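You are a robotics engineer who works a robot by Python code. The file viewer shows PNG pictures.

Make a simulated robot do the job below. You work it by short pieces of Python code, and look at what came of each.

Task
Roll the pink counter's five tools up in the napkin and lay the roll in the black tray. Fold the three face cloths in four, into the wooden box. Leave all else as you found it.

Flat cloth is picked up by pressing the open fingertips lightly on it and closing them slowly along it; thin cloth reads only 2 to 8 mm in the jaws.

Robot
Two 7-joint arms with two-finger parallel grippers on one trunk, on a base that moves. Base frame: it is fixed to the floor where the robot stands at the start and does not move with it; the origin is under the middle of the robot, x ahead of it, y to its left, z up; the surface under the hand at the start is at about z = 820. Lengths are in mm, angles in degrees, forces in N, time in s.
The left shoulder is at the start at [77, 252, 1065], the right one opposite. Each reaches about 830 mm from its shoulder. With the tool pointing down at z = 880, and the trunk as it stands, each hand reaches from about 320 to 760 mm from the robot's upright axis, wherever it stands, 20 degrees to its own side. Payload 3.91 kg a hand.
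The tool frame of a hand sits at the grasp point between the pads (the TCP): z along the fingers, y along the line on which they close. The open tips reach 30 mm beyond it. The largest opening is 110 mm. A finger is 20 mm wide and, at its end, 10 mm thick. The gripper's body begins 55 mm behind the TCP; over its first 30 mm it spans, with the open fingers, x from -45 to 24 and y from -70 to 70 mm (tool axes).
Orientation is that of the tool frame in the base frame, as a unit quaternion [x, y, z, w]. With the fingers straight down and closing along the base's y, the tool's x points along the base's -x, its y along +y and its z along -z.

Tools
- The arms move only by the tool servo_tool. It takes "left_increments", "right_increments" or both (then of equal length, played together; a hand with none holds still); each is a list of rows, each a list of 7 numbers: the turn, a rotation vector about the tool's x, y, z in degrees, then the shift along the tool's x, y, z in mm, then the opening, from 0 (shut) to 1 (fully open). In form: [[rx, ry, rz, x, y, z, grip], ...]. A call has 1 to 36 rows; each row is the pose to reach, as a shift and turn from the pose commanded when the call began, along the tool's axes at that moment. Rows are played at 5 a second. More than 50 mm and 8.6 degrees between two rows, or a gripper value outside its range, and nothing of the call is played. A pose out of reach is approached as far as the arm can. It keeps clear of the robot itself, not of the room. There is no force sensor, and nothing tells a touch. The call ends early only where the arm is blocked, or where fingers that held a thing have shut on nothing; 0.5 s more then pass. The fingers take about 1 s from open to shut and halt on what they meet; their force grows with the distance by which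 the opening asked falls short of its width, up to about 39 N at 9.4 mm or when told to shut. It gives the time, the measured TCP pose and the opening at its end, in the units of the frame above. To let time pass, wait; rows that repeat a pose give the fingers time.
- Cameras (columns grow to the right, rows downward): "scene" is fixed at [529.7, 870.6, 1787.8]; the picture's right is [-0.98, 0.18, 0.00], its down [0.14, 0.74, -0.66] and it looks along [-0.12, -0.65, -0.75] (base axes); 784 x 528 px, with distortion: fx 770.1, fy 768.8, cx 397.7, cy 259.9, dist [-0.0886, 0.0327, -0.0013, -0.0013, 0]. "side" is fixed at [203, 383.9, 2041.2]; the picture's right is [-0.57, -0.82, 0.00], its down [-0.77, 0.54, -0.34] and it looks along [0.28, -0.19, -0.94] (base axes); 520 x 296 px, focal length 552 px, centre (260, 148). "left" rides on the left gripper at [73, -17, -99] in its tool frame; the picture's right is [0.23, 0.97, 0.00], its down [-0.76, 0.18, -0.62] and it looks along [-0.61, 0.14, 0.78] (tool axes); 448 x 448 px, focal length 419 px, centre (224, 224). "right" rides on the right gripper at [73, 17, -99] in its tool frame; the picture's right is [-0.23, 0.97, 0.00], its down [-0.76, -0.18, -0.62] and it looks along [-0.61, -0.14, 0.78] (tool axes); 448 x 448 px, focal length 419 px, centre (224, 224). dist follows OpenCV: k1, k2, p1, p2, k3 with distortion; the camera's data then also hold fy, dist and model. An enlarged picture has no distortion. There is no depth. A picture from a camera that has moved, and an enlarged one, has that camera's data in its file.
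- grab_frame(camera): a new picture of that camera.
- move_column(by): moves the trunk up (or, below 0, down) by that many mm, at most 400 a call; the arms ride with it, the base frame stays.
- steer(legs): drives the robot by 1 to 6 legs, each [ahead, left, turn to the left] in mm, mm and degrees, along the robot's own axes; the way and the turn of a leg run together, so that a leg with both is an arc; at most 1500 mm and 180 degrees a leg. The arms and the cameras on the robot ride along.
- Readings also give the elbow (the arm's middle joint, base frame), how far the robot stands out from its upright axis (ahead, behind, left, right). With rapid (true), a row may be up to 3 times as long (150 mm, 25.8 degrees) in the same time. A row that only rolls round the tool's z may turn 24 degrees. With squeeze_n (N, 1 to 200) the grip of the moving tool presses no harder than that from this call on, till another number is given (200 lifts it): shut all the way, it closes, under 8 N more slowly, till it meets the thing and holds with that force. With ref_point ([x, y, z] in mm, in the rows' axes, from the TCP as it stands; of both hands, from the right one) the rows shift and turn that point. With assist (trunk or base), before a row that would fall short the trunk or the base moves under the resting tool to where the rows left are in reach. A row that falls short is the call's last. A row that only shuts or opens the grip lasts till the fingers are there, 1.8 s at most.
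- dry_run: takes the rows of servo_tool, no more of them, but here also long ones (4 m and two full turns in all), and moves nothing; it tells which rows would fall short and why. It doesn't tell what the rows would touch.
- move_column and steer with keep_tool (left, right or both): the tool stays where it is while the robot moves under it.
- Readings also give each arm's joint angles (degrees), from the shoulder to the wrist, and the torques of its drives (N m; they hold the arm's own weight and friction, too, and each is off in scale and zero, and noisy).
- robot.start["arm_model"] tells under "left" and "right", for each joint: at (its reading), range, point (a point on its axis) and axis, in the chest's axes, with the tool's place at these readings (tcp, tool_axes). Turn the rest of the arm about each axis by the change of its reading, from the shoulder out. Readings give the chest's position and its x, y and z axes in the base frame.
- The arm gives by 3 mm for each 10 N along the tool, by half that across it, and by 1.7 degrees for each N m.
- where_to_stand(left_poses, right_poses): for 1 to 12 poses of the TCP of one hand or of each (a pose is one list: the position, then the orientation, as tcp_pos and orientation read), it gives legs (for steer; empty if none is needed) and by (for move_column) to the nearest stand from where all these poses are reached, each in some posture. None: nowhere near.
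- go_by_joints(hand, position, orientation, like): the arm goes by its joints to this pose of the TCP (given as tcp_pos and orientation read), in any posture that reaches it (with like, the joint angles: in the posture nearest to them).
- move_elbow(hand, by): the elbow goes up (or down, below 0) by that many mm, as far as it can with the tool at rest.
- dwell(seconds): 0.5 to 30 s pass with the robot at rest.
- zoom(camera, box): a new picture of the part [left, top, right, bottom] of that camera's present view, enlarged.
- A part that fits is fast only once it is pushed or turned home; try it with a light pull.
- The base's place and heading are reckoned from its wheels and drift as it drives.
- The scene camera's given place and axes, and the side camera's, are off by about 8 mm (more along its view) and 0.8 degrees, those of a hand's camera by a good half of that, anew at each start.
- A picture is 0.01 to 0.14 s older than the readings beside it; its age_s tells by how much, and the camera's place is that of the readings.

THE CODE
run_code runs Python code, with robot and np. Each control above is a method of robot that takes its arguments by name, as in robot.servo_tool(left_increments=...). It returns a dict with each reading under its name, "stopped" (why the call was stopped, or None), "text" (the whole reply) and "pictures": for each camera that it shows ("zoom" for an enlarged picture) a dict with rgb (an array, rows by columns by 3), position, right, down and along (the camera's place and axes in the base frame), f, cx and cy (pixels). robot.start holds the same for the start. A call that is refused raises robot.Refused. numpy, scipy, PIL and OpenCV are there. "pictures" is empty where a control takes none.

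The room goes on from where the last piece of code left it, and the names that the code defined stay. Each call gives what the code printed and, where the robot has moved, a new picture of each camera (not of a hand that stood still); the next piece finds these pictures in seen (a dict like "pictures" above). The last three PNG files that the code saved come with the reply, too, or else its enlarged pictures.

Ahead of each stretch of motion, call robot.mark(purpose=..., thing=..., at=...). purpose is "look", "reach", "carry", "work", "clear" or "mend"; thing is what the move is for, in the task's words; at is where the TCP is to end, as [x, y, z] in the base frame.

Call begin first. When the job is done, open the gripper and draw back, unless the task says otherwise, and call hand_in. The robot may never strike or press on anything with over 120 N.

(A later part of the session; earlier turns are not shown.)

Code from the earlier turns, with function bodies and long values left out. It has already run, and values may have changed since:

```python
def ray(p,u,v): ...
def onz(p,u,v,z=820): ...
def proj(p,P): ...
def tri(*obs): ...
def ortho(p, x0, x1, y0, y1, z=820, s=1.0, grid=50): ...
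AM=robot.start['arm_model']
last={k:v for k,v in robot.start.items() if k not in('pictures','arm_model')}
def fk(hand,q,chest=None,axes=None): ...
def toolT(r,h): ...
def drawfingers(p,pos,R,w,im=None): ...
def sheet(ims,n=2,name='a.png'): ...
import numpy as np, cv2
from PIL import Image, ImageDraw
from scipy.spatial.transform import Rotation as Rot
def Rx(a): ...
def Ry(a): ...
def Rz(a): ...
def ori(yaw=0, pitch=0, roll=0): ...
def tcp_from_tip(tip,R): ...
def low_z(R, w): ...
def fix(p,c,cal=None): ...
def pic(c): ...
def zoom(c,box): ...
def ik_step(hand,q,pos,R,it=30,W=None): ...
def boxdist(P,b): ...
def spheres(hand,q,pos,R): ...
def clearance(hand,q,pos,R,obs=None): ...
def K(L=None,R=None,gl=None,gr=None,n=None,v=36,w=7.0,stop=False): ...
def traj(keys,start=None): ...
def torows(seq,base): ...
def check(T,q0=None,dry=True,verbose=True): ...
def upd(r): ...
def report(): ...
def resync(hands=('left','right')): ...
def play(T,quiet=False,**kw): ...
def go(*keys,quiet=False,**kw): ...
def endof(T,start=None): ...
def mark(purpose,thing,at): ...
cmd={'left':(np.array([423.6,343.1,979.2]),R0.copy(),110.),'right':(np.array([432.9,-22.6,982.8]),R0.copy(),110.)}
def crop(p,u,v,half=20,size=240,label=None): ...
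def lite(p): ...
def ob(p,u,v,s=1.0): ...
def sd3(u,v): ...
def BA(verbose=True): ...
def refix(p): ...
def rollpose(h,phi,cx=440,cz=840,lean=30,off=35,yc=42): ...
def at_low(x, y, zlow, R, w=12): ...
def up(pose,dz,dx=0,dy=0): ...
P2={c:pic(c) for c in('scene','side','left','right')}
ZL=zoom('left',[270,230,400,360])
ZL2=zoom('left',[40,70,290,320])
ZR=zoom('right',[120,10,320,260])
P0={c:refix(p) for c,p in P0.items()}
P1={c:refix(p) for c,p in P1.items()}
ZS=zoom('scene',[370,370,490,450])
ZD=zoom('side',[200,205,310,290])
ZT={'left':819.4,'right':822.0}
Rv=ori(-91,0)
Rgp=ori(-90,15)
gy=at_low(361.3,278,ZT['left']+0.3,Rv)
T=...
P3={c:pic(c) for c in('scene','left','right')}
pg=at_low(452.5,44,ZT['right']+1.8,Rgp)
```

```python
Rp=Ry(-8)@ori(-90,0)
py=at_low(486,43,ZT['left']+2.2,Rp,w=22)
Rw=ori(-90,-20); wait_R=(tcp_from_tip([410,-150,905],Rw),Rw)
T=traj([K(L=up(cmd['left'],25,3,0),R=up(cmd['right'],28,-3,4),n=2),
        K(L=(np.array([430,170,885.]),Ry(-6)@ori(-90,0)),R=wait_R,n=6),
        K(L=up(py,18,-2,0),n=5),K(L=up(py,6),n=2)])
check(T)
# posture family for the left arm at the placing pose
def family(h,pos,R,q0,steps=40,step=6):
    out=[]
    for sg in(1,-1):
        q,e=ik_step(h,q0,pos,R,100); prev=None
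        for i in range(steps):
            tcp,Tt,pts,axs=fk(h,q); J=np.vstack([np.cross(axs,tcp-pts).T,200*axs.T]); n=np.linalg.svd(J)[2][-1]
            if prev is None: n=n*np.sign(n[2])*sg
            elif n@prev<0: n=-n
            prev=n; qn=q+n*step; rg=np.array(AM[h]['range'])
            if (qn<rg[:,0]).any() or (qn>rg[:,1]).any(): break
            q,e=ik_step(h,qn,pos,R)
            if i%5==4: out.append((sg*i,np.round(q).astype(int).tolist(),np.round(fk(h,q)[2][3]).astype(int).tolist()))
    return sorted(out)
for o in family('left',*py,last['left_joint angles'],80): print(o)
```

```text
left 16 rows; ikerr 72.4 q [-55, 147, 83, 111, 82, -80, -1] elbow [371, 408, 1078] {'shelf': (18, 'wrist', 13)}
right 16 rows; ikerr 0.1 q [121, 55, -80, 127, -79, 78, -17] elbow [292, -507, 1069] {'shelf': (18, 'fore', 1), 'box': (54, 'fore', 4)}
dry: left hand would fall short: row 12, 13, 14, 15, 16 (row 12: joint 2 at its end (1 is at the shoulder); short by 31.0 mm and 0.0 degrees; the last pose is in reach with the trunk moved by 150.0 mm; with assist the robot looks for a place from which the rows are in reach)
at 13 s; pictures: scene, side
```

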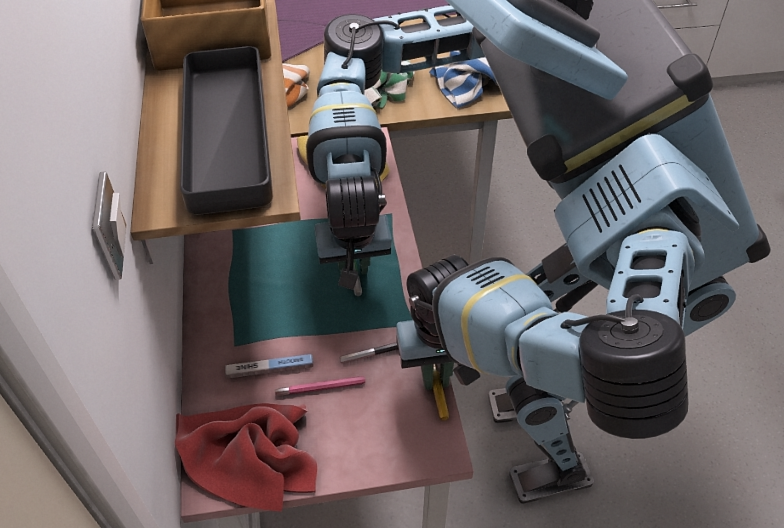

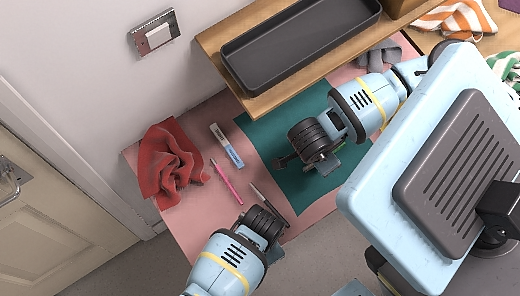

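```python
qL=np.array(last['left_joint angles'])
def jline(h,qa,qb,n=30):
    worst={}; P=[]; tilt=0
    for t in np.linspace(0,1,n):
        q=qa+(qb-qa)*t; p,R,_,_=fk(h,q); P.append(p); tilt=max(tilt,np.degrees(np.arccos(-R[2,2])))
        for nme,(d,part) in clearance(h,q,p,R).items():
            if nme not in worst or d<worst[nme][0]: worst[nme]=(round(float(d)),part)
    P=np.array(P); u=(P[-1]-P[0]); L=np.linalg.norm(u)+1e-9; u=u/L
    s=np.clip((P-P[0])@u,0,L); dev=np.linalg.norm(P-P[0]-np.outer(s,u),axis=1).max()
    return round(dev),P.min(0),P.max(0),round(tilt),{k:v for k,v in worst.items() if v[0]<80}
for start in ([365,290,920],[380,350,930],[380,420,930]):
  qa,e=ik_step('left',qL,np.array(start,float),Rv,200)
  for end in ([400,250,920],[420,180,910],[400,340,930]):
    for like in ([110,45,-80,120,100,-80,0],[85,45,-60,120,120,-60,0]):
        qb,e=ik_step('left',like,np.array(end,float),ori(-90,0),200)
        print(start,end,np.round(qa).astype(int).tolist(),np.round(qb).astype(int).tolist(),round(e,1),jline('left',qa,qb))
```

```text
[365, 290, 920] [400, 250, 920] [-4, 119, 38, 136, 105, -72, -29] [120, 60, -80, 130, 95, -97, -20] 0.0 (84, array([353.2, 250. , 897.9]), array([400. , 373. , 928.9]), 14, {})
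[365, 290, 920] [400, 250, 920] [-4, 119, 38, 136, 105, -72, -29] [110, 58, -67, 130, 93, -103, -20] 0.0 (86, array([352.4, 250. , 897.4]), array([400. , 375.1, 928.9]), 12, {})
[365, 290, 920] [420, 180, 910] [-4, 119, 38, 136, 105, -72, -29] [121, 46, -82, 124, 93, -96, -12] 0.1 (79, array([361.6, 180. , 883. ]), array([420. , 368.5, 925.8]), 20, {'shelf': (55, 'wrist')})
[365, 290, 920] [420, 180, 910] [-4, 119, 38, 136, 105, -72, -29] [113, 45, -74, 124, 90, -102, -12] 0.0 (83, array([360.6, 180. , 880.2]), array([420. , 371.9, 925.7]), 18, {'shelf': (55, 'wrist')})
[365, 290, 920] [400, 340, 930] [-4, 119, 38, 136, 105, -72, -29] [119, 74, -77, 127, 96, -99, -37] 0.0 (73, array([354.4, 290. , 914.2]), array([400. , 397.5, 936.5]), 8, {})
[365, 290, 920] [400, 340, 930] [-4, 119, 38, 136, 105, -72, -29] [105, 73, -60, 127, 94, -104, -36] 0.0 (73, array([356. , 290. , 916.8]), array([400. , 397.9, 936.8]), 6, {})
[380, 350, 930] [400, 250, 920] [2, 109, 33, 130, 104, -81, -42] [120, 60, -80, 130, 95, -97, -20] 0.0 (44, array([360.6, 250. , 896. ]), array([400. , 387.6, 930.4]), 14, {})
[380, 350, 930] [400, 250, 920] [2, 109, 33, 130, 104, -81, -42] [110, 58, -67, 130, 93, -103, -20] 0.0 (46, array([359.1, 250. , 895.4]), array([400. , 389.6, 930.4]), 12, {})
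[380, 350, 930] [420, 180, 910] [2, 109, 33, 130, 104, -81, -42] [121, 46, -82, 124, 93, -96, -12] 0.1 (45, array([367.3, 180. , 880.3]), array([420. , 386.2, 930. ]), 20, {'shelf': (54, 'wrist')})
[380, 350, 930] [420, 180, 910] [2, 109, 33, 130, 104, -81, -42] [113, 45, -74, 124, 90, -102, -12] 0.0 (48, array([365.9, 180. , 877.6]), array([420. , 388.8, 930. ]), 18, {'shelf': (54, 'wrist')})
[380, 350, 930] [400, 340, 930] [2, 109, 33, 130, 104, -81, -42] [119, 74, -77, 127, 96, -99, -37] 0.0 (57, array([361.2, 340. , 912.6]), array([400. , 403.9, 933.5]), 8, {})
[380, 350, 930] [400, 340, 930] [2, 109, 33, 130, 104, -81, -42] [105, 73, -60, 127, 94, -104, -36] 0.0 (58, array([361.6, 340. , 914.8]), array([400. , 404.8, 933.7]), 6, {})
[380, 420, 930] [400, 250, 920] [9, 95, 29, 125, 98, -93, -54] [120, 60, -80, 130, 95, -97, -20] 0.0 (33, array([370.4, 250. , 894.3]), array([400. , 421.4, 930. ]), 13, {})
[380, 420, 930] [400, 250, 920] [9, 95, 29, 125, 98, -93, -54] [110, 58, -67, 130, 93, -103, -20] 0.0 (34, array([368.3, 250. , 893.3]), array([400. , 422.2, 930. ]), 11, {})
[380, 420, 930] [420, 180, 910] [9, 95, 29, 125, 98, -93, -54] [121, 46, -82, 124, 93, -96, -12] 0.1 (45, array([373.4, 180. , 877.9]), array([420. , 422.2, 930. ]), 19, {'shelf': (53, 'wrist')})
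[380, 420, 930] [420, 180, 910] [9, 95, 29, 125, 98, -93, -54] [113, 45, -74, 124, 90, -102, -12] 0.0 (48, array([371.8, 180. , 875.3]), array([420. , 423.2, 930. ]), 17, {'shelf': (53, 'wrist')})
[380, 420, 930] [400, 340, 930] [9, 95, 29, 125, 98, -93, -54] [119, 74, -77, 127, 96, -99, -37] 0.0 (21, array([371.2, 340. , 911. ]), array([400., 424., 930.]), 7, {})
[380, 420, 930] [400, 340, 930] [9, 95, 29, 125, 98, -93, -54] [105, 73, -60, 127, 94, -104, -36] 0.0 (20, array([370.1, 340. , 912.3]), array([400., 425., 930.]), 6, {})
at 13 s; pictures: none, as the robot has not moved
```

```python
mark('carry','yellow tool',py[0])
T=traj([K(L=up(cmd['left'],25,2,2),R=up(cmd['right'],28,-5,5),n=2),
        K(L=(np.array([370,290,925.]),Rv),R=wait_R,n=6)])
check(T,dry=False); play(T,quiet=True)
def gj(h,pose,like):
    r=robot.go_by_joints(hand=h,position=[float(a) for a in pose[0]],orientation=[float(a) for a in Rot.from_matrix(pose[1]).as_quat()],like=[float(a) for a in like])
    upd(r); cmd[h]=(np.array(pose[0],float),pose[1],cmd[h][2]); report(); return r
Rm=Ry(-6)@ori(-90,0)
qb,e=ik_step('left',[110,45,-72,124,90,-100,-12],np.array([420,190,915.]),Rm,200)
r=gj('left',(np.array([420,190,915.]),Rm),qb)
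T=traj([K(L=up(py,22,-6,10),n=5),K(L=up(py,8),n=2)])
check(T)
```

```text
left 9 rows; ikerr 0.2 q [-4, 119, 39, 135, 106, -73, -30] elbow [200, 534, 1197] {}
right 9 rows; ikerr 0.1 q [121, 55, -80, 127, -79, 78, -17] elbow [292, -507, 1069] {'shelf': (20, 'fore', 1), 'box': (56, 'fore', 4)}
Traceback (most recent call last):
  File "code19", line 11, in <module>
    r=gj('left',(np.array([420,190,915.]),Rm),qb)
  File "code19", line 7, in gj
    r=robot.go_by_joints(hand=h,position=[float(a) for a in pose[0]],orientation=[float(a) for a in Rot.from_matrix(pose[1]).as_quat()],like=[float(a) for a in like])
Refused: it found no way there; nothing moved
at 15 s; pictures: scene, right, left, side
```

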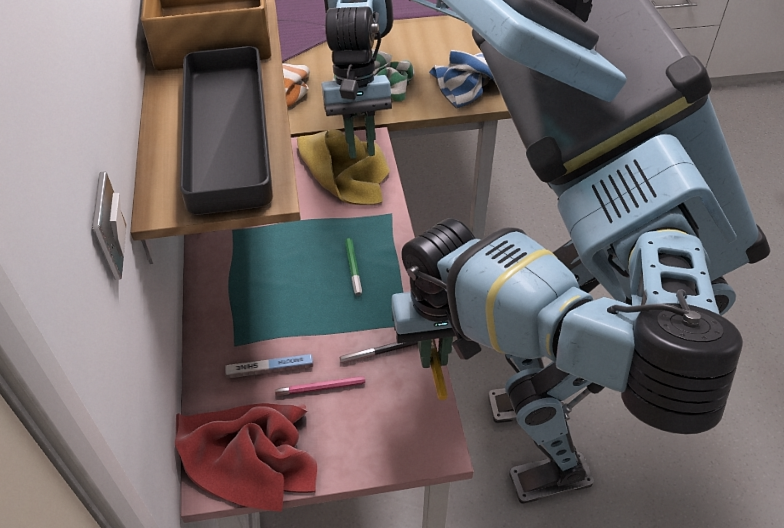

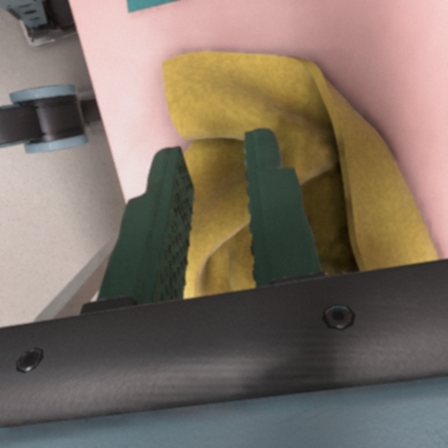

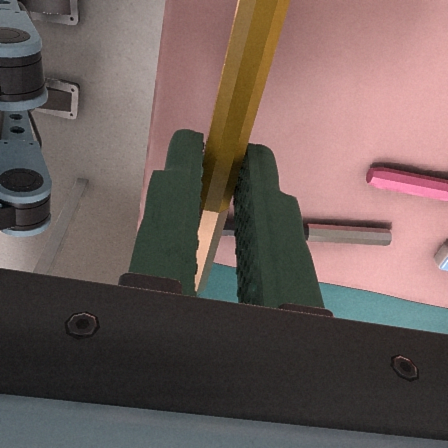

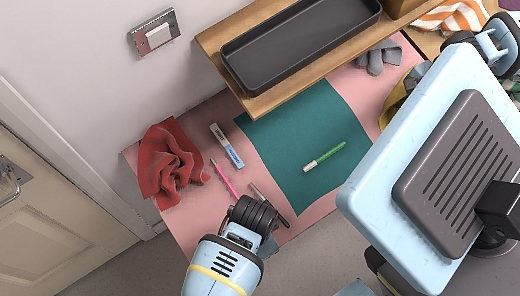

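```python
report()
qa=np.array(last['left_joint angles']); done=False
for end,Re in (([420,190,925],Rm),([410,230,925],ori(-90,0)),([410,200,925],ori(-90,10)),([400,270,925],ori(-90,0))):
    for like in ([125,45,-90,124,100,-90,-12],[100,45,-55,124,90,-105,-12],[140,50,-110,124,100,-80,-12]):
        qb,e=ik_step('left',like,np.array(end,float),Re,200)
        print(end,np.round(qb).astype(int).tolist(),round(e,1),jline('left',qa,qb))
        try:
            r=gj('left',(np.array(end,float),Re),qb); done=True; break
        except robot.Refused as ex: print('  refused',ex)
    if done: break
```

```text
left tcp [369.6 290.1 925. ] err [-0.4  0.1  0. ] rot [ 0.3 -0.   0. ] w 13.6 q [-4, 119, 39, 135, 106, -74, -30] elb [200, 534, 1195]
right tcp [ 409.6 -159.9  932.5] err [-0.4  0.4 -0.7] rot [ 0.2 -0.3 -0.1] w 21.8 q [120, 55, -79, 128, -79, 79, -17] elb [292, -507, 1063]
t 14.8 chest [59.7, 0.3, 1075.1] stopped None
[420, 190, 925] [130, 49, -89, 128, 92, -91, -11] 0.0 (77, array([364. , 190. , 896.7]), array([420. , 367.2, 931.8]), 20, {'shelf': (75, 'wrist')})
  refused it found no way there; nothing moved
[420, 190, 925] [106, 45, -62, 128, 85, -109, -11] 0.0 (88, array([360.6, 190. , 888.7]), array([420. , 376.6, 931.4]), 14, {'shelf': (75, 'wrist')})
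  refused it found no way there; nothing moved
[420, 190, 925] [145, 48, -106, 128, 97, -80, -12] 0.0 (71, array([365.6, 184.3, 900.5]), array([420. , 360.6, 931.6]), 26, {'shelf': (75, 'wrist')})
  refused it found no way there; nothing moved
code18:6: RuntimeWarning: invalid value encountered in arccos
  q=qa+(qb-qa)*t; p,R,_,_=fk(h,q); P.append(p); tilt=max(tilt,np.degrees(np.arccos(-R[2,2])))
[410, 230, 925] [129, 56, -88, 127, 98, -94, -18] 0.0 (82, array([359.6, 230. , 899.7]), array([410. , 372. , 933.3]), 18, {'shelf': (75, 'wrist')})
  refused it found no way there; nothing moved
[410, 230, 925] [105, 52, -60, 127, 92, -109, -17] 0.0 (90, array([356.9, 230. , 896.4]), array([410. , 379.2, 933.3]), 13, {'shelf': (75, 'wrist')})
  refused it found no way there; nothing moved
[410, 230, 925] [146, 55, -107, 127, 102, -84, -20] 0.0 (76, array([360.8, 224.2, 900.7]), array([410. , 366. , 932.7]), 23, {'shelf': (75, 'wrist')})
  refused it found no way there; nothing moved
[410, 200, 925] [126, 57, -85, 128, 100, -85, -19] 0.0 (75, array([364.4, 200. , 904.9]), array([410. , 364.5, 933.3]), 24, {'shelf': (76, 'wrist')})
  refused it found no way there; nothing moved
[410, 200, 925] [99, 50, -53, 128, 92, -104, -17] 0.0 (82, array([361.8, 200. , 898.5]), array([410. , 371.7, 933. ]), 18, {'shelf': (76, 'wrist')})
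  refused it found no way there; nothing moved
[410, 200, 925] [143, 56, -104, 128, 104, -76, -21] 0.1 (70, array([364.9, 198.4, 906.8]), array([410. , 359.7, 932.9]), 28, {'shelf': (76, 'wrist')})
  refused it found no way there; nothing moved
[400, 270, 925] [129, 64, -88, 130, 98, -94, -24] 0.0 (89, array([354.9, 270. , 903.8]), array([400. , 377.8, 934.9]), 14, {})
  refused it found no way there; nothing moved
[400, 270, 925] [103, 60, -57, 130, 93, -108, -23] 0.0 (94, array([353.5, 270. , 904.1]), array([400. , 382.3, 935.1]), 9, {})
  refused it found no way there; nothing moved
[400, 270, 925] [147, 63, -108, 130, 101, -86, -25] 0.0 (84, array([355.7, 264.7, 902.2]), array([400. , 373.2, 934.1]), 19, {})
  refused it found no way there; nothing moved
at 15 s; pictures: scene, side
```

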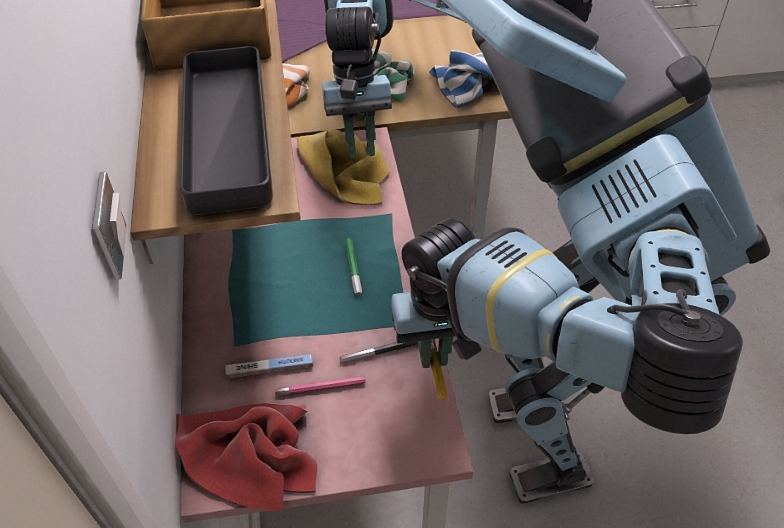

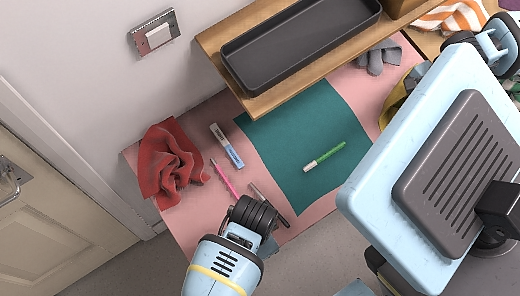

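```python
def simpath(h,q,poses,n=12):
    for pose in poses:
        p0,Ra,_,_=fk(h,q); rv=Rot.from_matrix(pose[1]@Ra.T).as_rotvec()
        for t in np.linspace(0,1,n+1)[1:]:
            q,e=ik_step(h,q,p0+(pose[0]-p0)*t,Rot.from_rotvec(rv*t).as_matrix()@Ra)
    return q,e
def simelbow(h,q,by):
    p,R,pts,_=fk(h,q); z0=pts[3][2]; rg=np.array(AM[h]['range'])
    for i in range(400):
        tcp,Tt,pts,axs=fk(h,q)
        if (pts[3][2]-z0)*np.sign(by)>=abs(by): break
        J=np.vstack([np.cross(axs,tcp-pts).T,200*axs.T]); n=np.linalg.svd(J)[2][-1]
        gz=np.r_[np.cross(axs[:3],pts[3]-pts[:3])[:,2],0,0,0,0]
        qn=q+n*np.sign(gz@n)*np.sign(by)*1.5
        if (qn<rg[:,0]).any() or (qn>rg[:,1]).any(): break
        q,e=ik_step(h,qn,p,R)
    return q
I=lambda a: np.round(a).astype(int).tolist()
for st,Rs in (([380,420,925],Rv),([380,450,925],Rv),([400,400,925],ori(-90,15)),([400,370,925],ori(-90,25)),([400,420,925],ori(-90,15))):
    q1,e=simpath('left',qa,[(np.array(st,float),Rs)])
    for by in(-60,-110):
        q2=simelbow('left',q1,by)
        q3,e=simpath('left',q2,[(np.array([420,190,915.]),Rm),py])
        print(st,I(q1),I(fk('left',q1)[2][3]),by,I(q2),I(fk('left',q2)[2][3]),'->',I(q3),I(fk('left',q3)[2][3]),round(e,1))
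```

```text
[380, 420, 925] [7, 95, 32, 125, 98, -93, -54] [119, 582, 1094] -60 [-66, 93, 108, 125, 95, -98, -53] [122, 583, 1067] -> [-63, 147, 92, 111, 78, -87, -2] [371, 408, 1041] 75.9
[380, 420, 925] [7, 95, 32, 125, 98, -93, -54] [119, 582, 1094] -110 [-66, 93, 108, 125, 95, -98, -53] [122, 583, 1067] -> [-63, 147, 92, 111, 78, -87, -2] [371, 408, 1041] 75.9
[380, 450, 925] [9, 90, 33, 122, 95, -98, -59] [106, 585, 1069] -60 [-65, 90, 107, 122, 95, -98, -59] [106, 585, 1069] -> [-63, 147, 92, 111, 78, -87, -2] [371, 408, 1041] 75.9
[380, 450, 925] [9, 90, 33, 122, 95, -98, -59] [106, 585, 1069] -110 [-65, 90, 107, 122, 95, -98, -59] [106, 585, 1069] -> [-63, 147, 92, 111, 78, -87, -2] [371, 408, 1041] 75.9
[400, 400, 925] [2, 95, 35, 118, 109, -84, -59] [122, 582, 1093] -60 [-65, 93, 106, 118, 106, -90, -58] [125, 583, 1066] -> [-59, 147, 88, 111, 80, -85, -1] [372, 408, 1056] 77.5
[400, 400, 925] [2, 95, 35, 118, 109, -84, -59] [122, 582, 1093] -110 [-65, 93, 106, 118, 106, -90, -58] [125, 583, 1066] -> [-59, 147, 88, 111, 80, -85, -1] [372, 408, 1056] 77.5
[400, 370, 925] [-1, 95, 37, 118, 117, -79, -61] [121, 583, 1088] -60 [-66, 93, 104, 118, 114, -83, -59] [123, 583, 1065] -> [-59, 147, 88, 111, 80, -85, -1] [372, 408, 1056] 77.5
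[400, 370, 925] [-1, 95, 37, 118, 117, -79, -61] [121, 583, 1088] -110 [-66, 93, 104, 118, 114, -83, -59] [123, 583, 1065] -> [-59, 147, 88, 111, 80, -85, -1] [372, 408, 1056] 77.5
[400, 420, 925] [3, 93, 35, 116, 108, -87, -62] [115, 584, 1082] -60 [-66, 92, 106, 116, 107, -90, -61] [117, 584, 1067] -> [-59, 147, 88, 111, 80, -85, -1] [372, 408, 1056] 77.5
[400, 420, 925] [3, 93, 35, 116, 108, -87, -62] [115, 584, 1082] -110 [-66, 92, 106, 116, 107, -90, -61] [117, 584, 1067] -> [-59, 147, 88, 111, 80, -85, -1] [372, 408, 1056] 77.5
at 15 s; pictures: none, as the robot has not moved
```

```python
for st,Rs in (([380,480,900],Rv),([380,510,900],Rv),([370,430,900],ori(-90,25)),([370,400,890],ori(-90,25)),([370,440,890],ori(-90,35)),([370,410,890],Ry(-15)@ori(-90,25))):
    q1,e=simpath('left',qa,[(np.array(st,float),Rs)])
    for by in(-60,-110):
        q2=simelbow('left',q1,by)
        q3,e=simpath('left',q2,[(np.array([420,190,915.]),Rm),py],30)
        print(st,I(q1),I(fk('left',q1)[2][3]),by,I(q2),I(fk('left',q2)[2][3]),'->',I(q3),I(fk('left',q3)[2][3]),round(e,1))
```

```text
[380, 480, 900] [8, 85, 32, 118, 90, -99, -65] [94, 585, 1041] -60 [33, 74, 15, 118, 83, -112, -66] [107, 574, 980] -> [101, 18, -69, 106, 65, -107, -11] [383, 330, 955] 0.0
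[380, 480, 900] [8, 85, 32, 118, 90, -99, -65] [94, 585, 1041] -110 [36, 72, 15, 118, 81, -114, -66] [111, 570, 968] -> [100, 18, -68, 106, 64, -107, -11] [382, 328, 951] 0.0
[380, 510, 900] [8, 82, 34, 114, 87, -102, -71] [87, 584, 1027] -60 [32, 71, 20, 114, 79, -115, -73] [104, 570, 966] -> [100, 18, -69, 106, 65, -107, -11] [382, 329, 953] 0.0
[380, 510, 900] [8, 82, 34, 114, 87, -102, -71] [87, 584, 1027] -110 [32, 71, 20, 114, 79, -115, -73] [104, 570, 966] -> [100, 18, -69, 106, 65, -107, -11] [382, 329, 953] 0.0
[370, 430, 900] [4, 79, 37, 116, 108, -93, -68] [76, 582, 1012] -60 [26, 68, 24, 116, 102, -105, -64] [92, 566, 951] -> [102, 19, -71, 106, 66, -106, -11] [384, 332, 961] 0.0
[370, 430, 900] [4, 79, 37, 116, 108, -93, -68] [76, 582, 1012] -110 [34, 61, 23, 116, 97, -114, -63] [109, 548, 912] -> [101, 18, -70, 106, 65, -106, -11] [383, 330, 956] 0.0
[370, 400, 890] [2, 82, 35, 120, 108, -86, -64] [82, 584, 1025] -60 [25, 71, 20, 120, 102, -98, -61] [92, 571, 964] -> [102, 19, -71, 106, 66, -105, -11] [384, 332, 961] 0.0
[370, 400, 890] [2, 82, 35, 120, 108, -86, -64] [82, 584, 1025] -110 [34, 61, 19, 120, 97, -110, -58] [110, 547, 911] -> [101, 18, -70, 106, 65, -106, -11] [383, 331, 957] 0.0
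[370, 440, 890] [3, 76, 36, 110, 115, -92, -75] [67, 579, 997] -60 [22, 66, 27, 110, 107, -104, -70] [82, 561, 936] -> [102, 19, -71, 106, 66, -105, -11] [384, 332, 961] 0.0
[370, 440, 890] [3, 76, 36, 110, 115, -92, -75] [67, 579, 997] -110 [32, 57, 27, 110, 101, -114, -68] [103, 537, 892] -> [101, 18, -70, 106, 65, -106, -11] [383, 331, 957] 0.0
[370, 410, 890] [4, 67, 41, 126, 98, -87, -70] [44, 567, 956] -60 [20, 57, 34, 126, 92, -101, -68] [67, 541, 896] -> [102, 19, -70, 106, 66, -106, -11] [384, 332, 960] 0.0
[370, 410, 890] [4, 67, 41, 126, 98, -87, -70] [44, 567, 956] -110 [32, 46, 33, 126, 86, -115, -69] [101, 503, 845] -> [100, 18, -68, 106, 64, -108, -12] [381, 328, 950] 0.0
at 15 s; pictures: none, as the robot has not moved
```

```python
T=traj([K(L=(np.array([368,410,898.]),ori(-90,25)),n=5)]); check(T,dry=False); play(T)
if last['left_joint angles'][1]<87:
    r=robot.move_elbow(hand='left',by=-55); upd(r); print(r['text'][:200]); report()
T=traj([K(L=(np.array([425,190,895.]),Ry(-6)@ori(-90,8)),n=6),K(L=up(py,24,-4,14),n=4),K(L=up(py,9),n=2)])
check(T)
```

```text
left 5 rows; ikerr 0.0 q [4, 80, 36, 119, 108, -90, -64] elbow [79, 583, 1016] {}
left tcp [367.6 410.5 898.6] err [-0.4  0.5  0.6] rot [ 0.2  0.3 -0.1] w 13.6 q [5, 80, 35, 119, 108, -91, -64] elb [79, 583, 1016]
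right tcp [ 409.7 -159.8  932.6] err [-0.3  0.5 -0.6] rot [ 0.  -0.3  0. ] w 21.8 q [120, 55, -79, 128, -79, 79, -17] elb [292, -507, 1063]
t 16.1 chest [59.6, 0.3, 1075.1] stopped None
time: 17.3
left_tcp_pos: [367.3, 410.4, 898.4]
left_orientation: [0.691, 0.691, -0.151, 0.15]
left_gripper_width: 13.6
left_joint angles: [23.9, 70.8, 23.2, 119.4, 102.7, -100.9, -61.3]
left_joint tor
left tcp [367.3 410.4 898.4] err [-0.7  0.4  0.4] rot [ 0.4  0.1 -0. ] w 13.6 q [24, 71, 23, 119, 103, -101, -61] elb [90, 570, 964]
right tcp [ 409.8 -159.7  932.7] err [-0.2  0.6 -0.5] rot [ 0.  -0.3  0. ] w 21.8 q [121, 55, -80, 128, -79, 78, -17] elb [292, -507, 1066]
t 17.3 chest [59.6, 0.3, 1075.5] stopped None
left 13 rows; ikerr 0.2 q [101, 18, -69, 106, 66, -108, -11] elbow [384, 329, 959] {'shelf': (26, 'wrist', 10)}
dry: every row is in reach
at 17 s; pictures: scene, left, side
```

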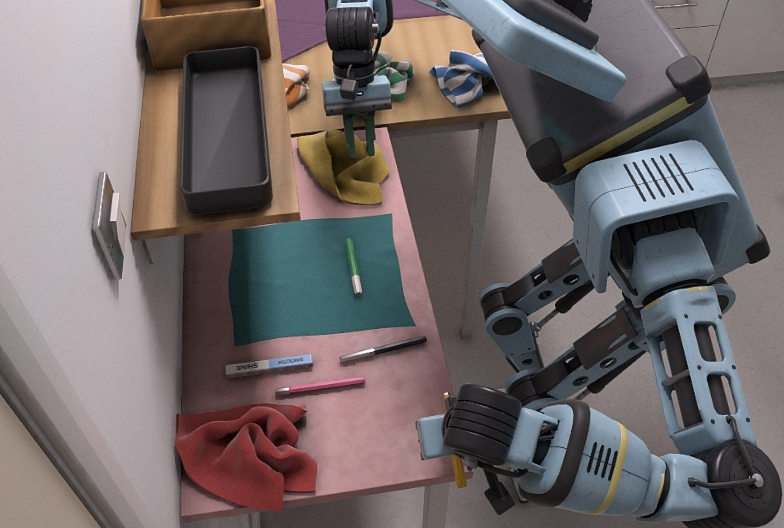

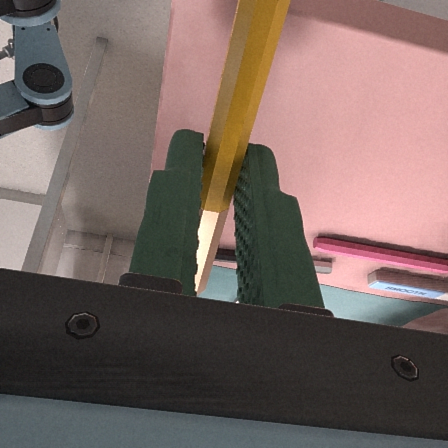

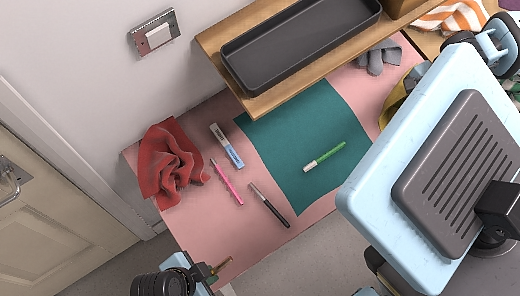

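```python
ZA=zoom('scene',[170,190,490,520]); ZB=zoom('side',[110,20,440,296]); ZC=zoom('side',[330,10,450,130]); ZY=zoom('scene',[280,110,420,215])
P4={c:pic(c) for c in('scene','side','left')}
ortho(ZA,330,700,-110,300,z=826,s=2.2,grid=20).save('a.png')
mark('carry','yellow tool',py[0])
play(T)
P5={c:pic(c) for c in('scene','left')}
ortho(P5['left'],400,540,-60,140,z=826,s=4,grid=10).save('b.png')
```

```text
left tcp [482.2  43.1 861.7] err [ 0.4  0.1 -1.3] rot [0.2 0.3 0.3] w 13.6 q [110, 20, -79, 106, 73, -99, -8] elb [393, 340, 1002]
right tcp [ 409.7 -159.8  932.6] err [-0.3  0.5 -0.6] rot [ 0.  -0.3  0. ] w 21.8 q [121, 55, -80, 128, -79, 79, -17] elb [292, -507, 1066]
t 20.4 chest [59.7, 0.2, 1074.6] stopped None
at 20 s; pictures: scene, left, side, a.png, b.png
```

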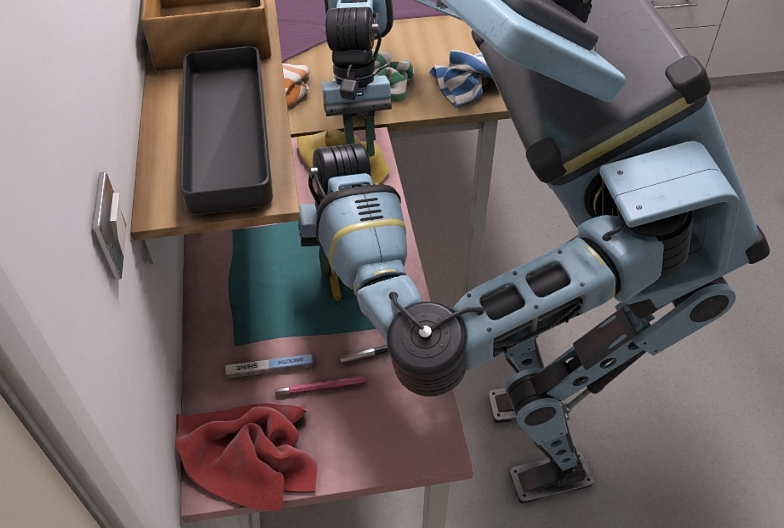

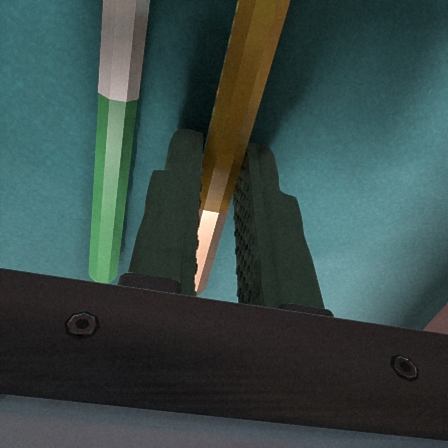

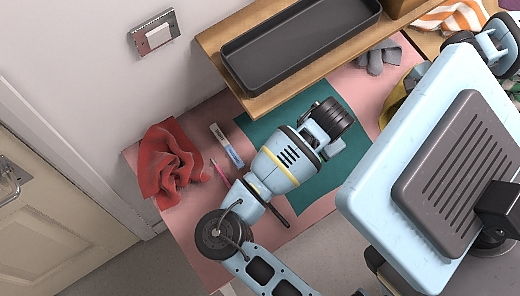

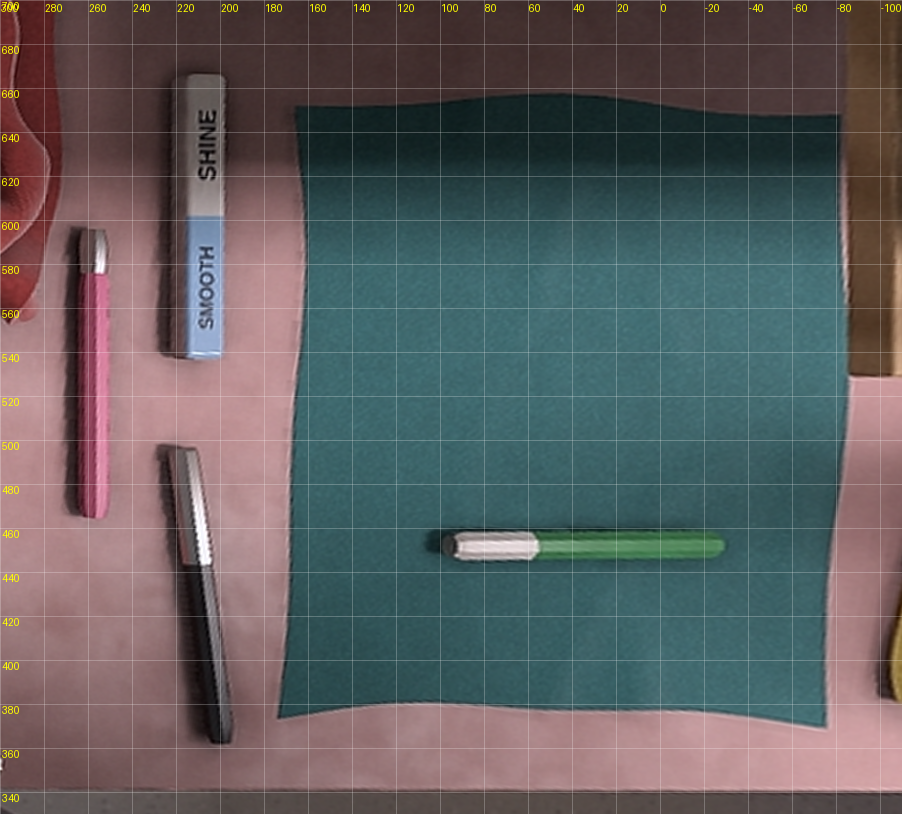

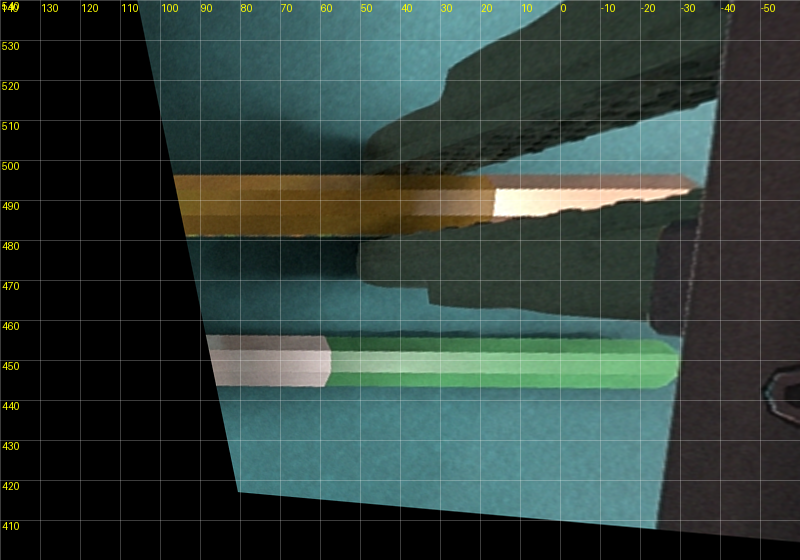

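```python
py2=up(py,0.8,-1.5,-3)
go(K(L=py2,n=2,stop=True),K(gl=22,n=1,stop=True),quiet=True)
Rb=ori(0,20)
gb=at_low(587,208.5,ZT['left']+1.0,Rb,17)
mark('reach','buffer (tool)',gb[0])
T=traj([K(L=up(py2,22,-5,2),n=2),K(L=(tcp_from_tip([495,150,868],ori(-45,12)),ori(-45,12)),gl=34,n=6),K(L=up(gb,20,-22,1),n=7)])
check(T,dry=False); play(T)
P6={c:pic(c) for c in('scene','left')}
ortho(P6['left'],500,690,150,290,z=831,s=4,grid=10).save('b.png')
```

```text
left 17 rows; ikerr 0.2 q [102, 44, -67, 110, 62, -94, 60] elbow [324, 462, 985] {'shelf': (7, 'wrist', 15)}
left tcp [555.  210.3 871.1] err [ 0.3  0.8 -0.9] rot [0.2 0.1 0.3] w 33.7 q [101, 44, -66, 110, 61, -94, 60] elb [324, 461, 984]
right tcp [ 409.7 -159.7  932.5] err [-0.3  0.6 -0.7] rot [ 0.  -0.3  0. ] w 21.8 q [121, 55, -80, 128, -79, 78, -17] elb [292, -507, 1066]
t 25.2 chest [59.5, 0.2, 1075.5] stopped None
at 25 s; pictures: scene, left, side, b.png
```

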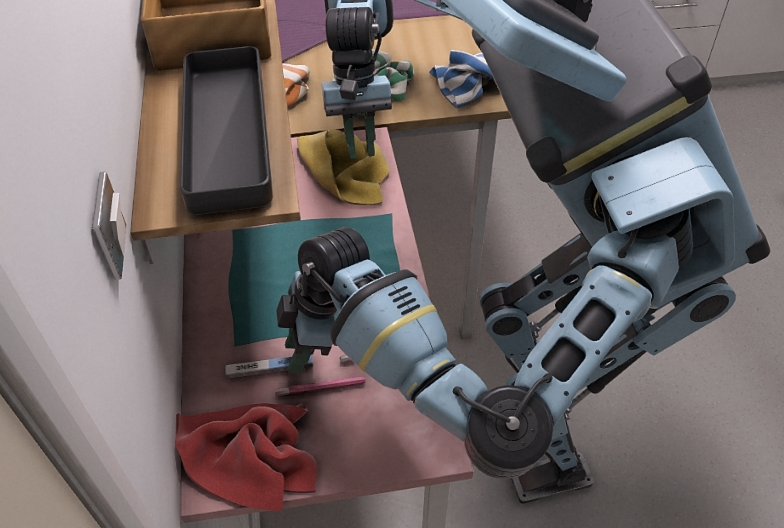

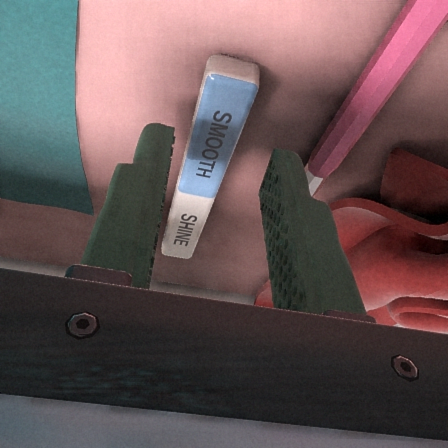

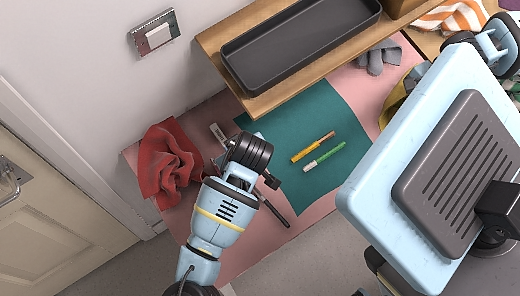

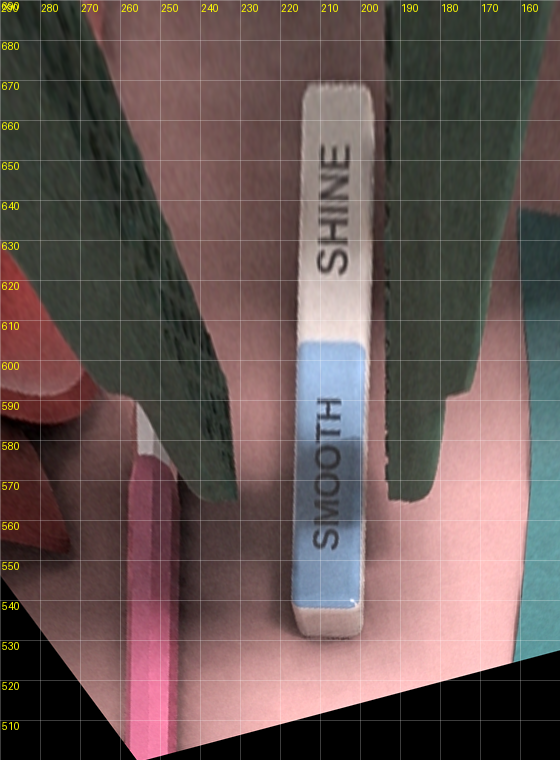

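```python
Rb=ori(-1.2,20)
gb=at_low(590,207.0,ZT['left']+1.2,Rb,17)
go(K(L=gb,n=3,stop=True),K(gl=20,n=2),K(gl=0,n=1,stop=True),K(n=1),squeeze_n=12)
assert last['left_gripper_width']>14
Rbp=ori(-90,20)
pb=at_low(466.5,51,ZT['left']+16,Rbp,17)
mark('carry','buffer (tool)',pb[0])
T=traj([K(L=up(gb,19,-28,0),n=2),K(L=(tcp_from_tip([505,150,862],ori(-40,20)),ori(-40,20)),n=6),K(L=up(pb,6),n=8)])
check(T,dry=False); play(T)
P7={c:pic(c) for c in('scene','left')}
ortho(P7['left'],420,520,-50,130,z=831,s=5,grid=10).save('b.png')
```

```text
left tcp [579.5 208.  851.8] err [-0.2  0.8 -0.4] rot [0.  0.2 0.3] w 17.3 q [100, 41, -67, 104, 59, -90, 55] elb [330, 450, 977]
right tcp [ 409.3 -159.9  932.8] err [-0.7  0.4 -0.4] rot [ 0.  -0.3  0. ] w 21.8 q [121, 55, -80, 128, -79, 79, -17] elb [292, -507, 1066]
t 27.8 chest [59.4, 0.1, 1075.6] stopped None
left 17 rows; ikerr 0.1 q [103, 32, -69, 112, 83, -86, -15] elbow [360, 406, 977] {'shelf': (7, 'wrist', 0), 'tray': (59, 'wrist', 0)}
left tcp [466.3  61.2 871.6] err [-0.2 -0.1 -1.4] rot [0.3 0.1 0.5] w 17.3 q [103, 32, -69, 112, 83, -86, -14] elb [360, 405, 976]
right tcp [ 409.4 -159.8  932.8] err [-0.6  0.5 -0.4] rot [ 0.  -0.3  0. ] w 21.8 q [121, 55, -80, 128, -79, 79, -17] elb [292, -507, 1066]
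t 31.7 chest [59.6, -0.0, 1074.3] stopped None
at 32 s; pictures: scene, left, side, b.png
```

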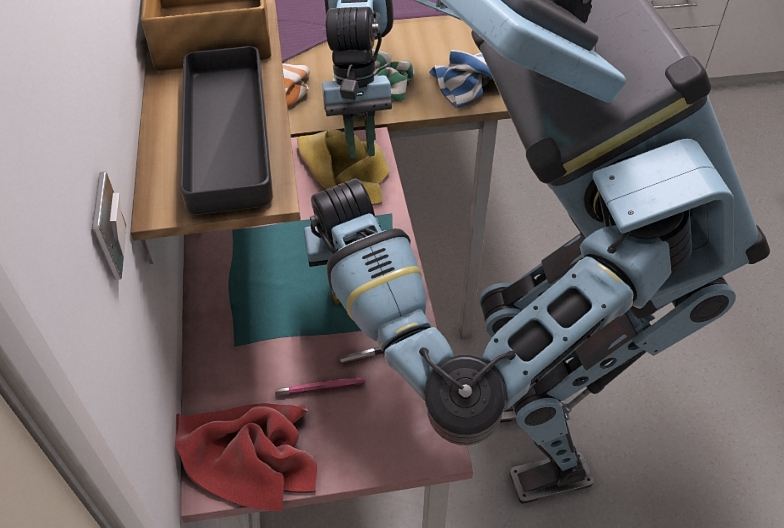

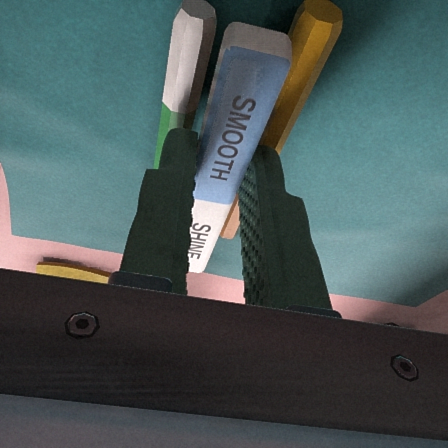

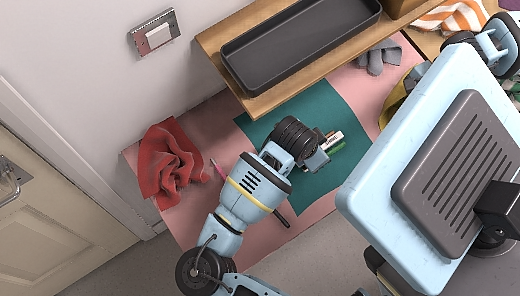

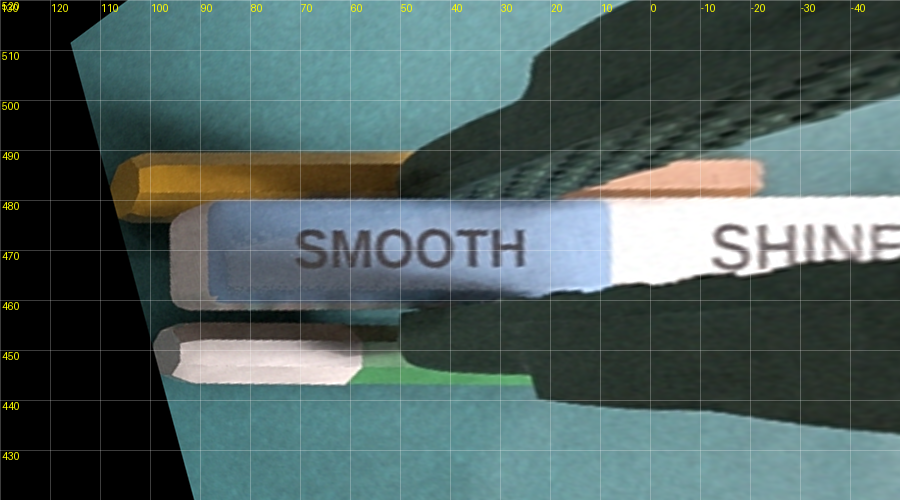

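```python
pb2=up(cmd['left'],-5.3,0.3,0)
go(K(L=pb2,n=2,stop=True),K(gl=21.5,n=1,stop=True),K(n=1),quiet=True)
Rk=ori(6,0)
gk=at_low(430,206.5,ZT['left']+0.5,Rk)
mark('reach','black tool',gk[0])
T=traj([K(L=up(pb2,16,-4,6),n=2),K(L=(tcp_from_tip([440,150,862],ori(-38,9)),ori(-38,9)),gl=30,n=7),K(L=up(gk,19,-2,-1),n=6)])
check(T,dry=False); play(T)
P8={c:pic(c) for c in('scene','left')}
ortho(P8['left'],380,610,150,290,z=826,s=4,grid=10).save('b.png')
Z=zoom('side',[280,110,370,190])
ortho(Z,400,540,-60,140,z=830,s=4,grid=10).save('a.png')
```

```text
left 18 rows; ikerr 0.2 q [104, 49, -69, 124, 83, -102, 78] elbow [308, 483, 997] {'shelf': (16, 'wrist', 1)}
left tcp [428.1 206.  868.1] err [ 0.1  0.5 -0.8] rot [0.2 0.4 0.7] w 30.3 q [102, 48, -68, 124, 83, -103, 79] elb [308, 482, 993]
right tcp [ 409.4 -159.8  932.8] err [-0.6  0.5 -0.4] rot [ 0.  -0.3  0. ] w 21.8 q [121, 55, -80, 128, -79, 79, -17] elb [292, -507, 1066]
t 36.8 chest [59.7, -0.0, 1075.1] stopped None
at 37 s; pictures: scene, left, side, b.png, a.png
```

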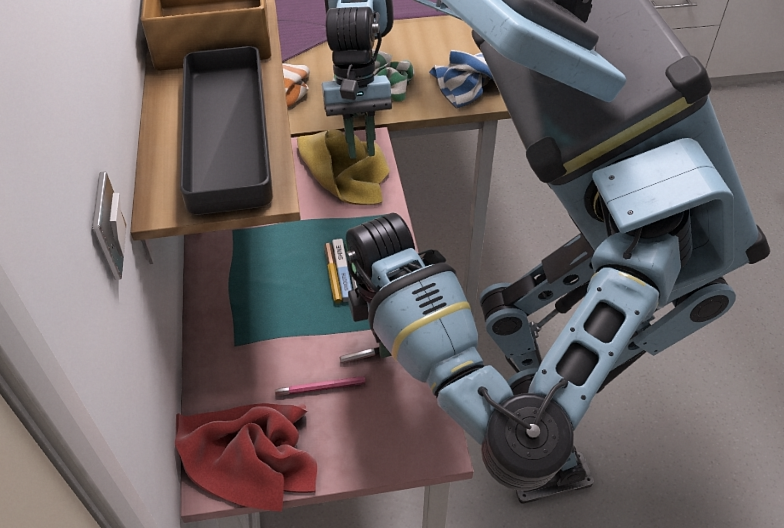

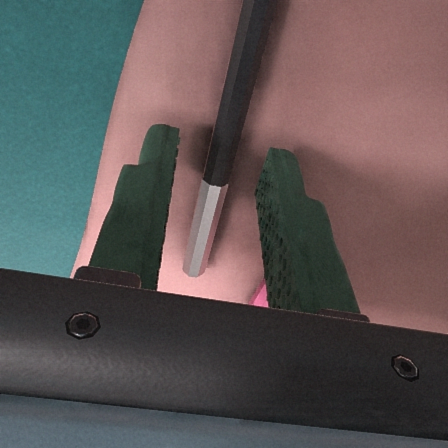

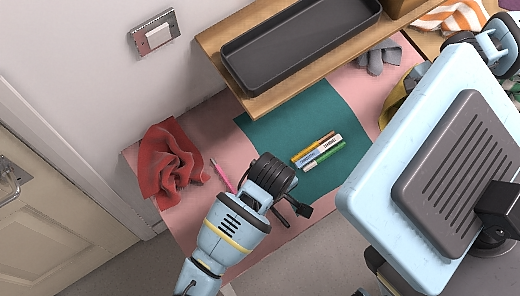

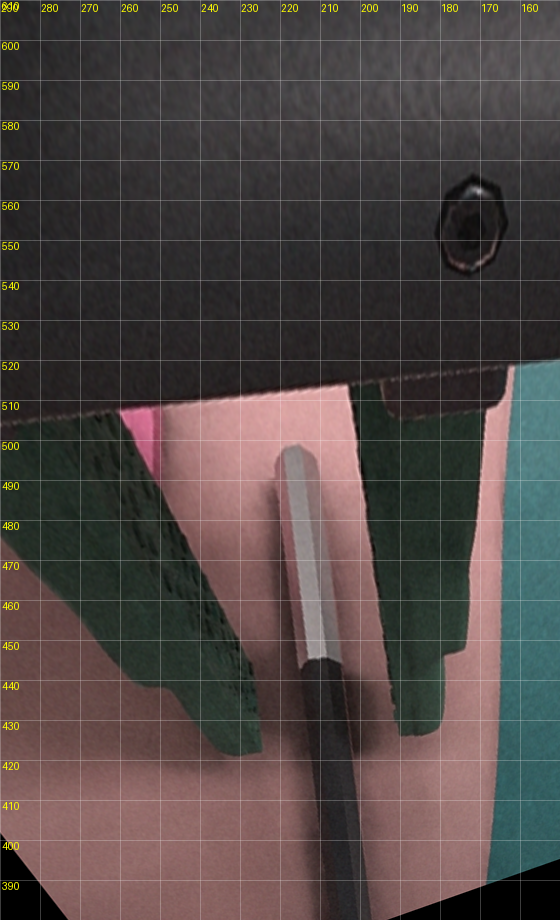

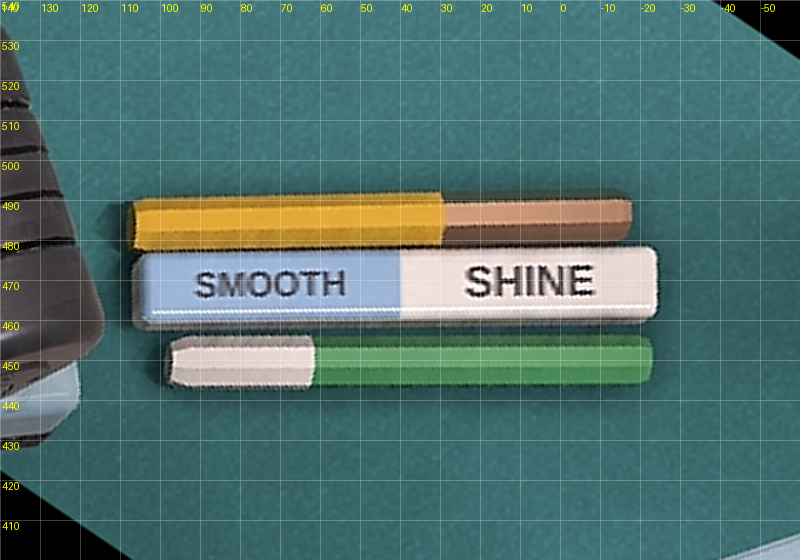

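```python
Rk=ori(5.8,0)
gk=at_low(430,207.7,ZT['left']+0.8,Rk)
go(K(L=gk,n=3,stop=True),K(gl=14,n=3),K(gl=0,n=1,stop=True),K(n=1),squeeze_n=12)
assert last['left_gripper_width']>8
Rp=Ry(-8)@ori(-90.5,0)
pk=at_low(476,41,833.5,Rp,20)
mark('carry','black tool',pk[0])
T=traj([K(L=up(gk,24,2,-2),n=2),K(L=(tcp_from_tip([450,130,866],ori(-45,0)),Ry(-4)@ori(-45,0)),n=7),K(L=up(pk,7),n=7)])
check(T,dry=False); play(T)
P9={c:pic(c) for c in('scene','left')}
ortho(P9['left'],420,520,-50,130,z=833,s=5,grid=10).save('b.png')
```

```text
left tcp [429.8 207.9 850.2] err [-0.2  0.2  0. ] rot [ 0.1 -0.1  0.2] w 10.9 q [100, 49, -69, 124, 80, -101, 77] elb [304, 484, 985]
right tcp [ 409.4 -159.8  932.8] err [-0.6  0.5 -0.4] rot [ 0.  -0.3  0. ] w 21.8 q [121, 55, -80, 128, -79, 79, -17] elb [292, -507, 1066]
t 39.6 chest [59.7, -0.1, 1075.0] stopped None
left 18 rows; ikerr 0.2 q [112, 21, -79, 108, 75, -99, -6] elbow [394, 342, 1013] {'shelf': (32, 'fore', 17)}
left tcp [472.7  41.5 871.3] err [ 0.9  0.5 -1.4] rot [0.2 0.1 0.1] w 10.9 q [113, 21, -80, 108, 76, -98, -6] elb [395, 342, 1018]
right tcp [ 409.4 -159.8  932.8] err [-0.6  0.5 -0.4] rot [ 0.  -0.3  0. ] w 21.8 q [121, 55, -80, 128, -79, 79, -17] elb [292, -507, 1066]
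t 43.7 chest [59.7, -0.1, 1075.2] stopped None
at 44 s; pictures: scene, left, side, b.png
```

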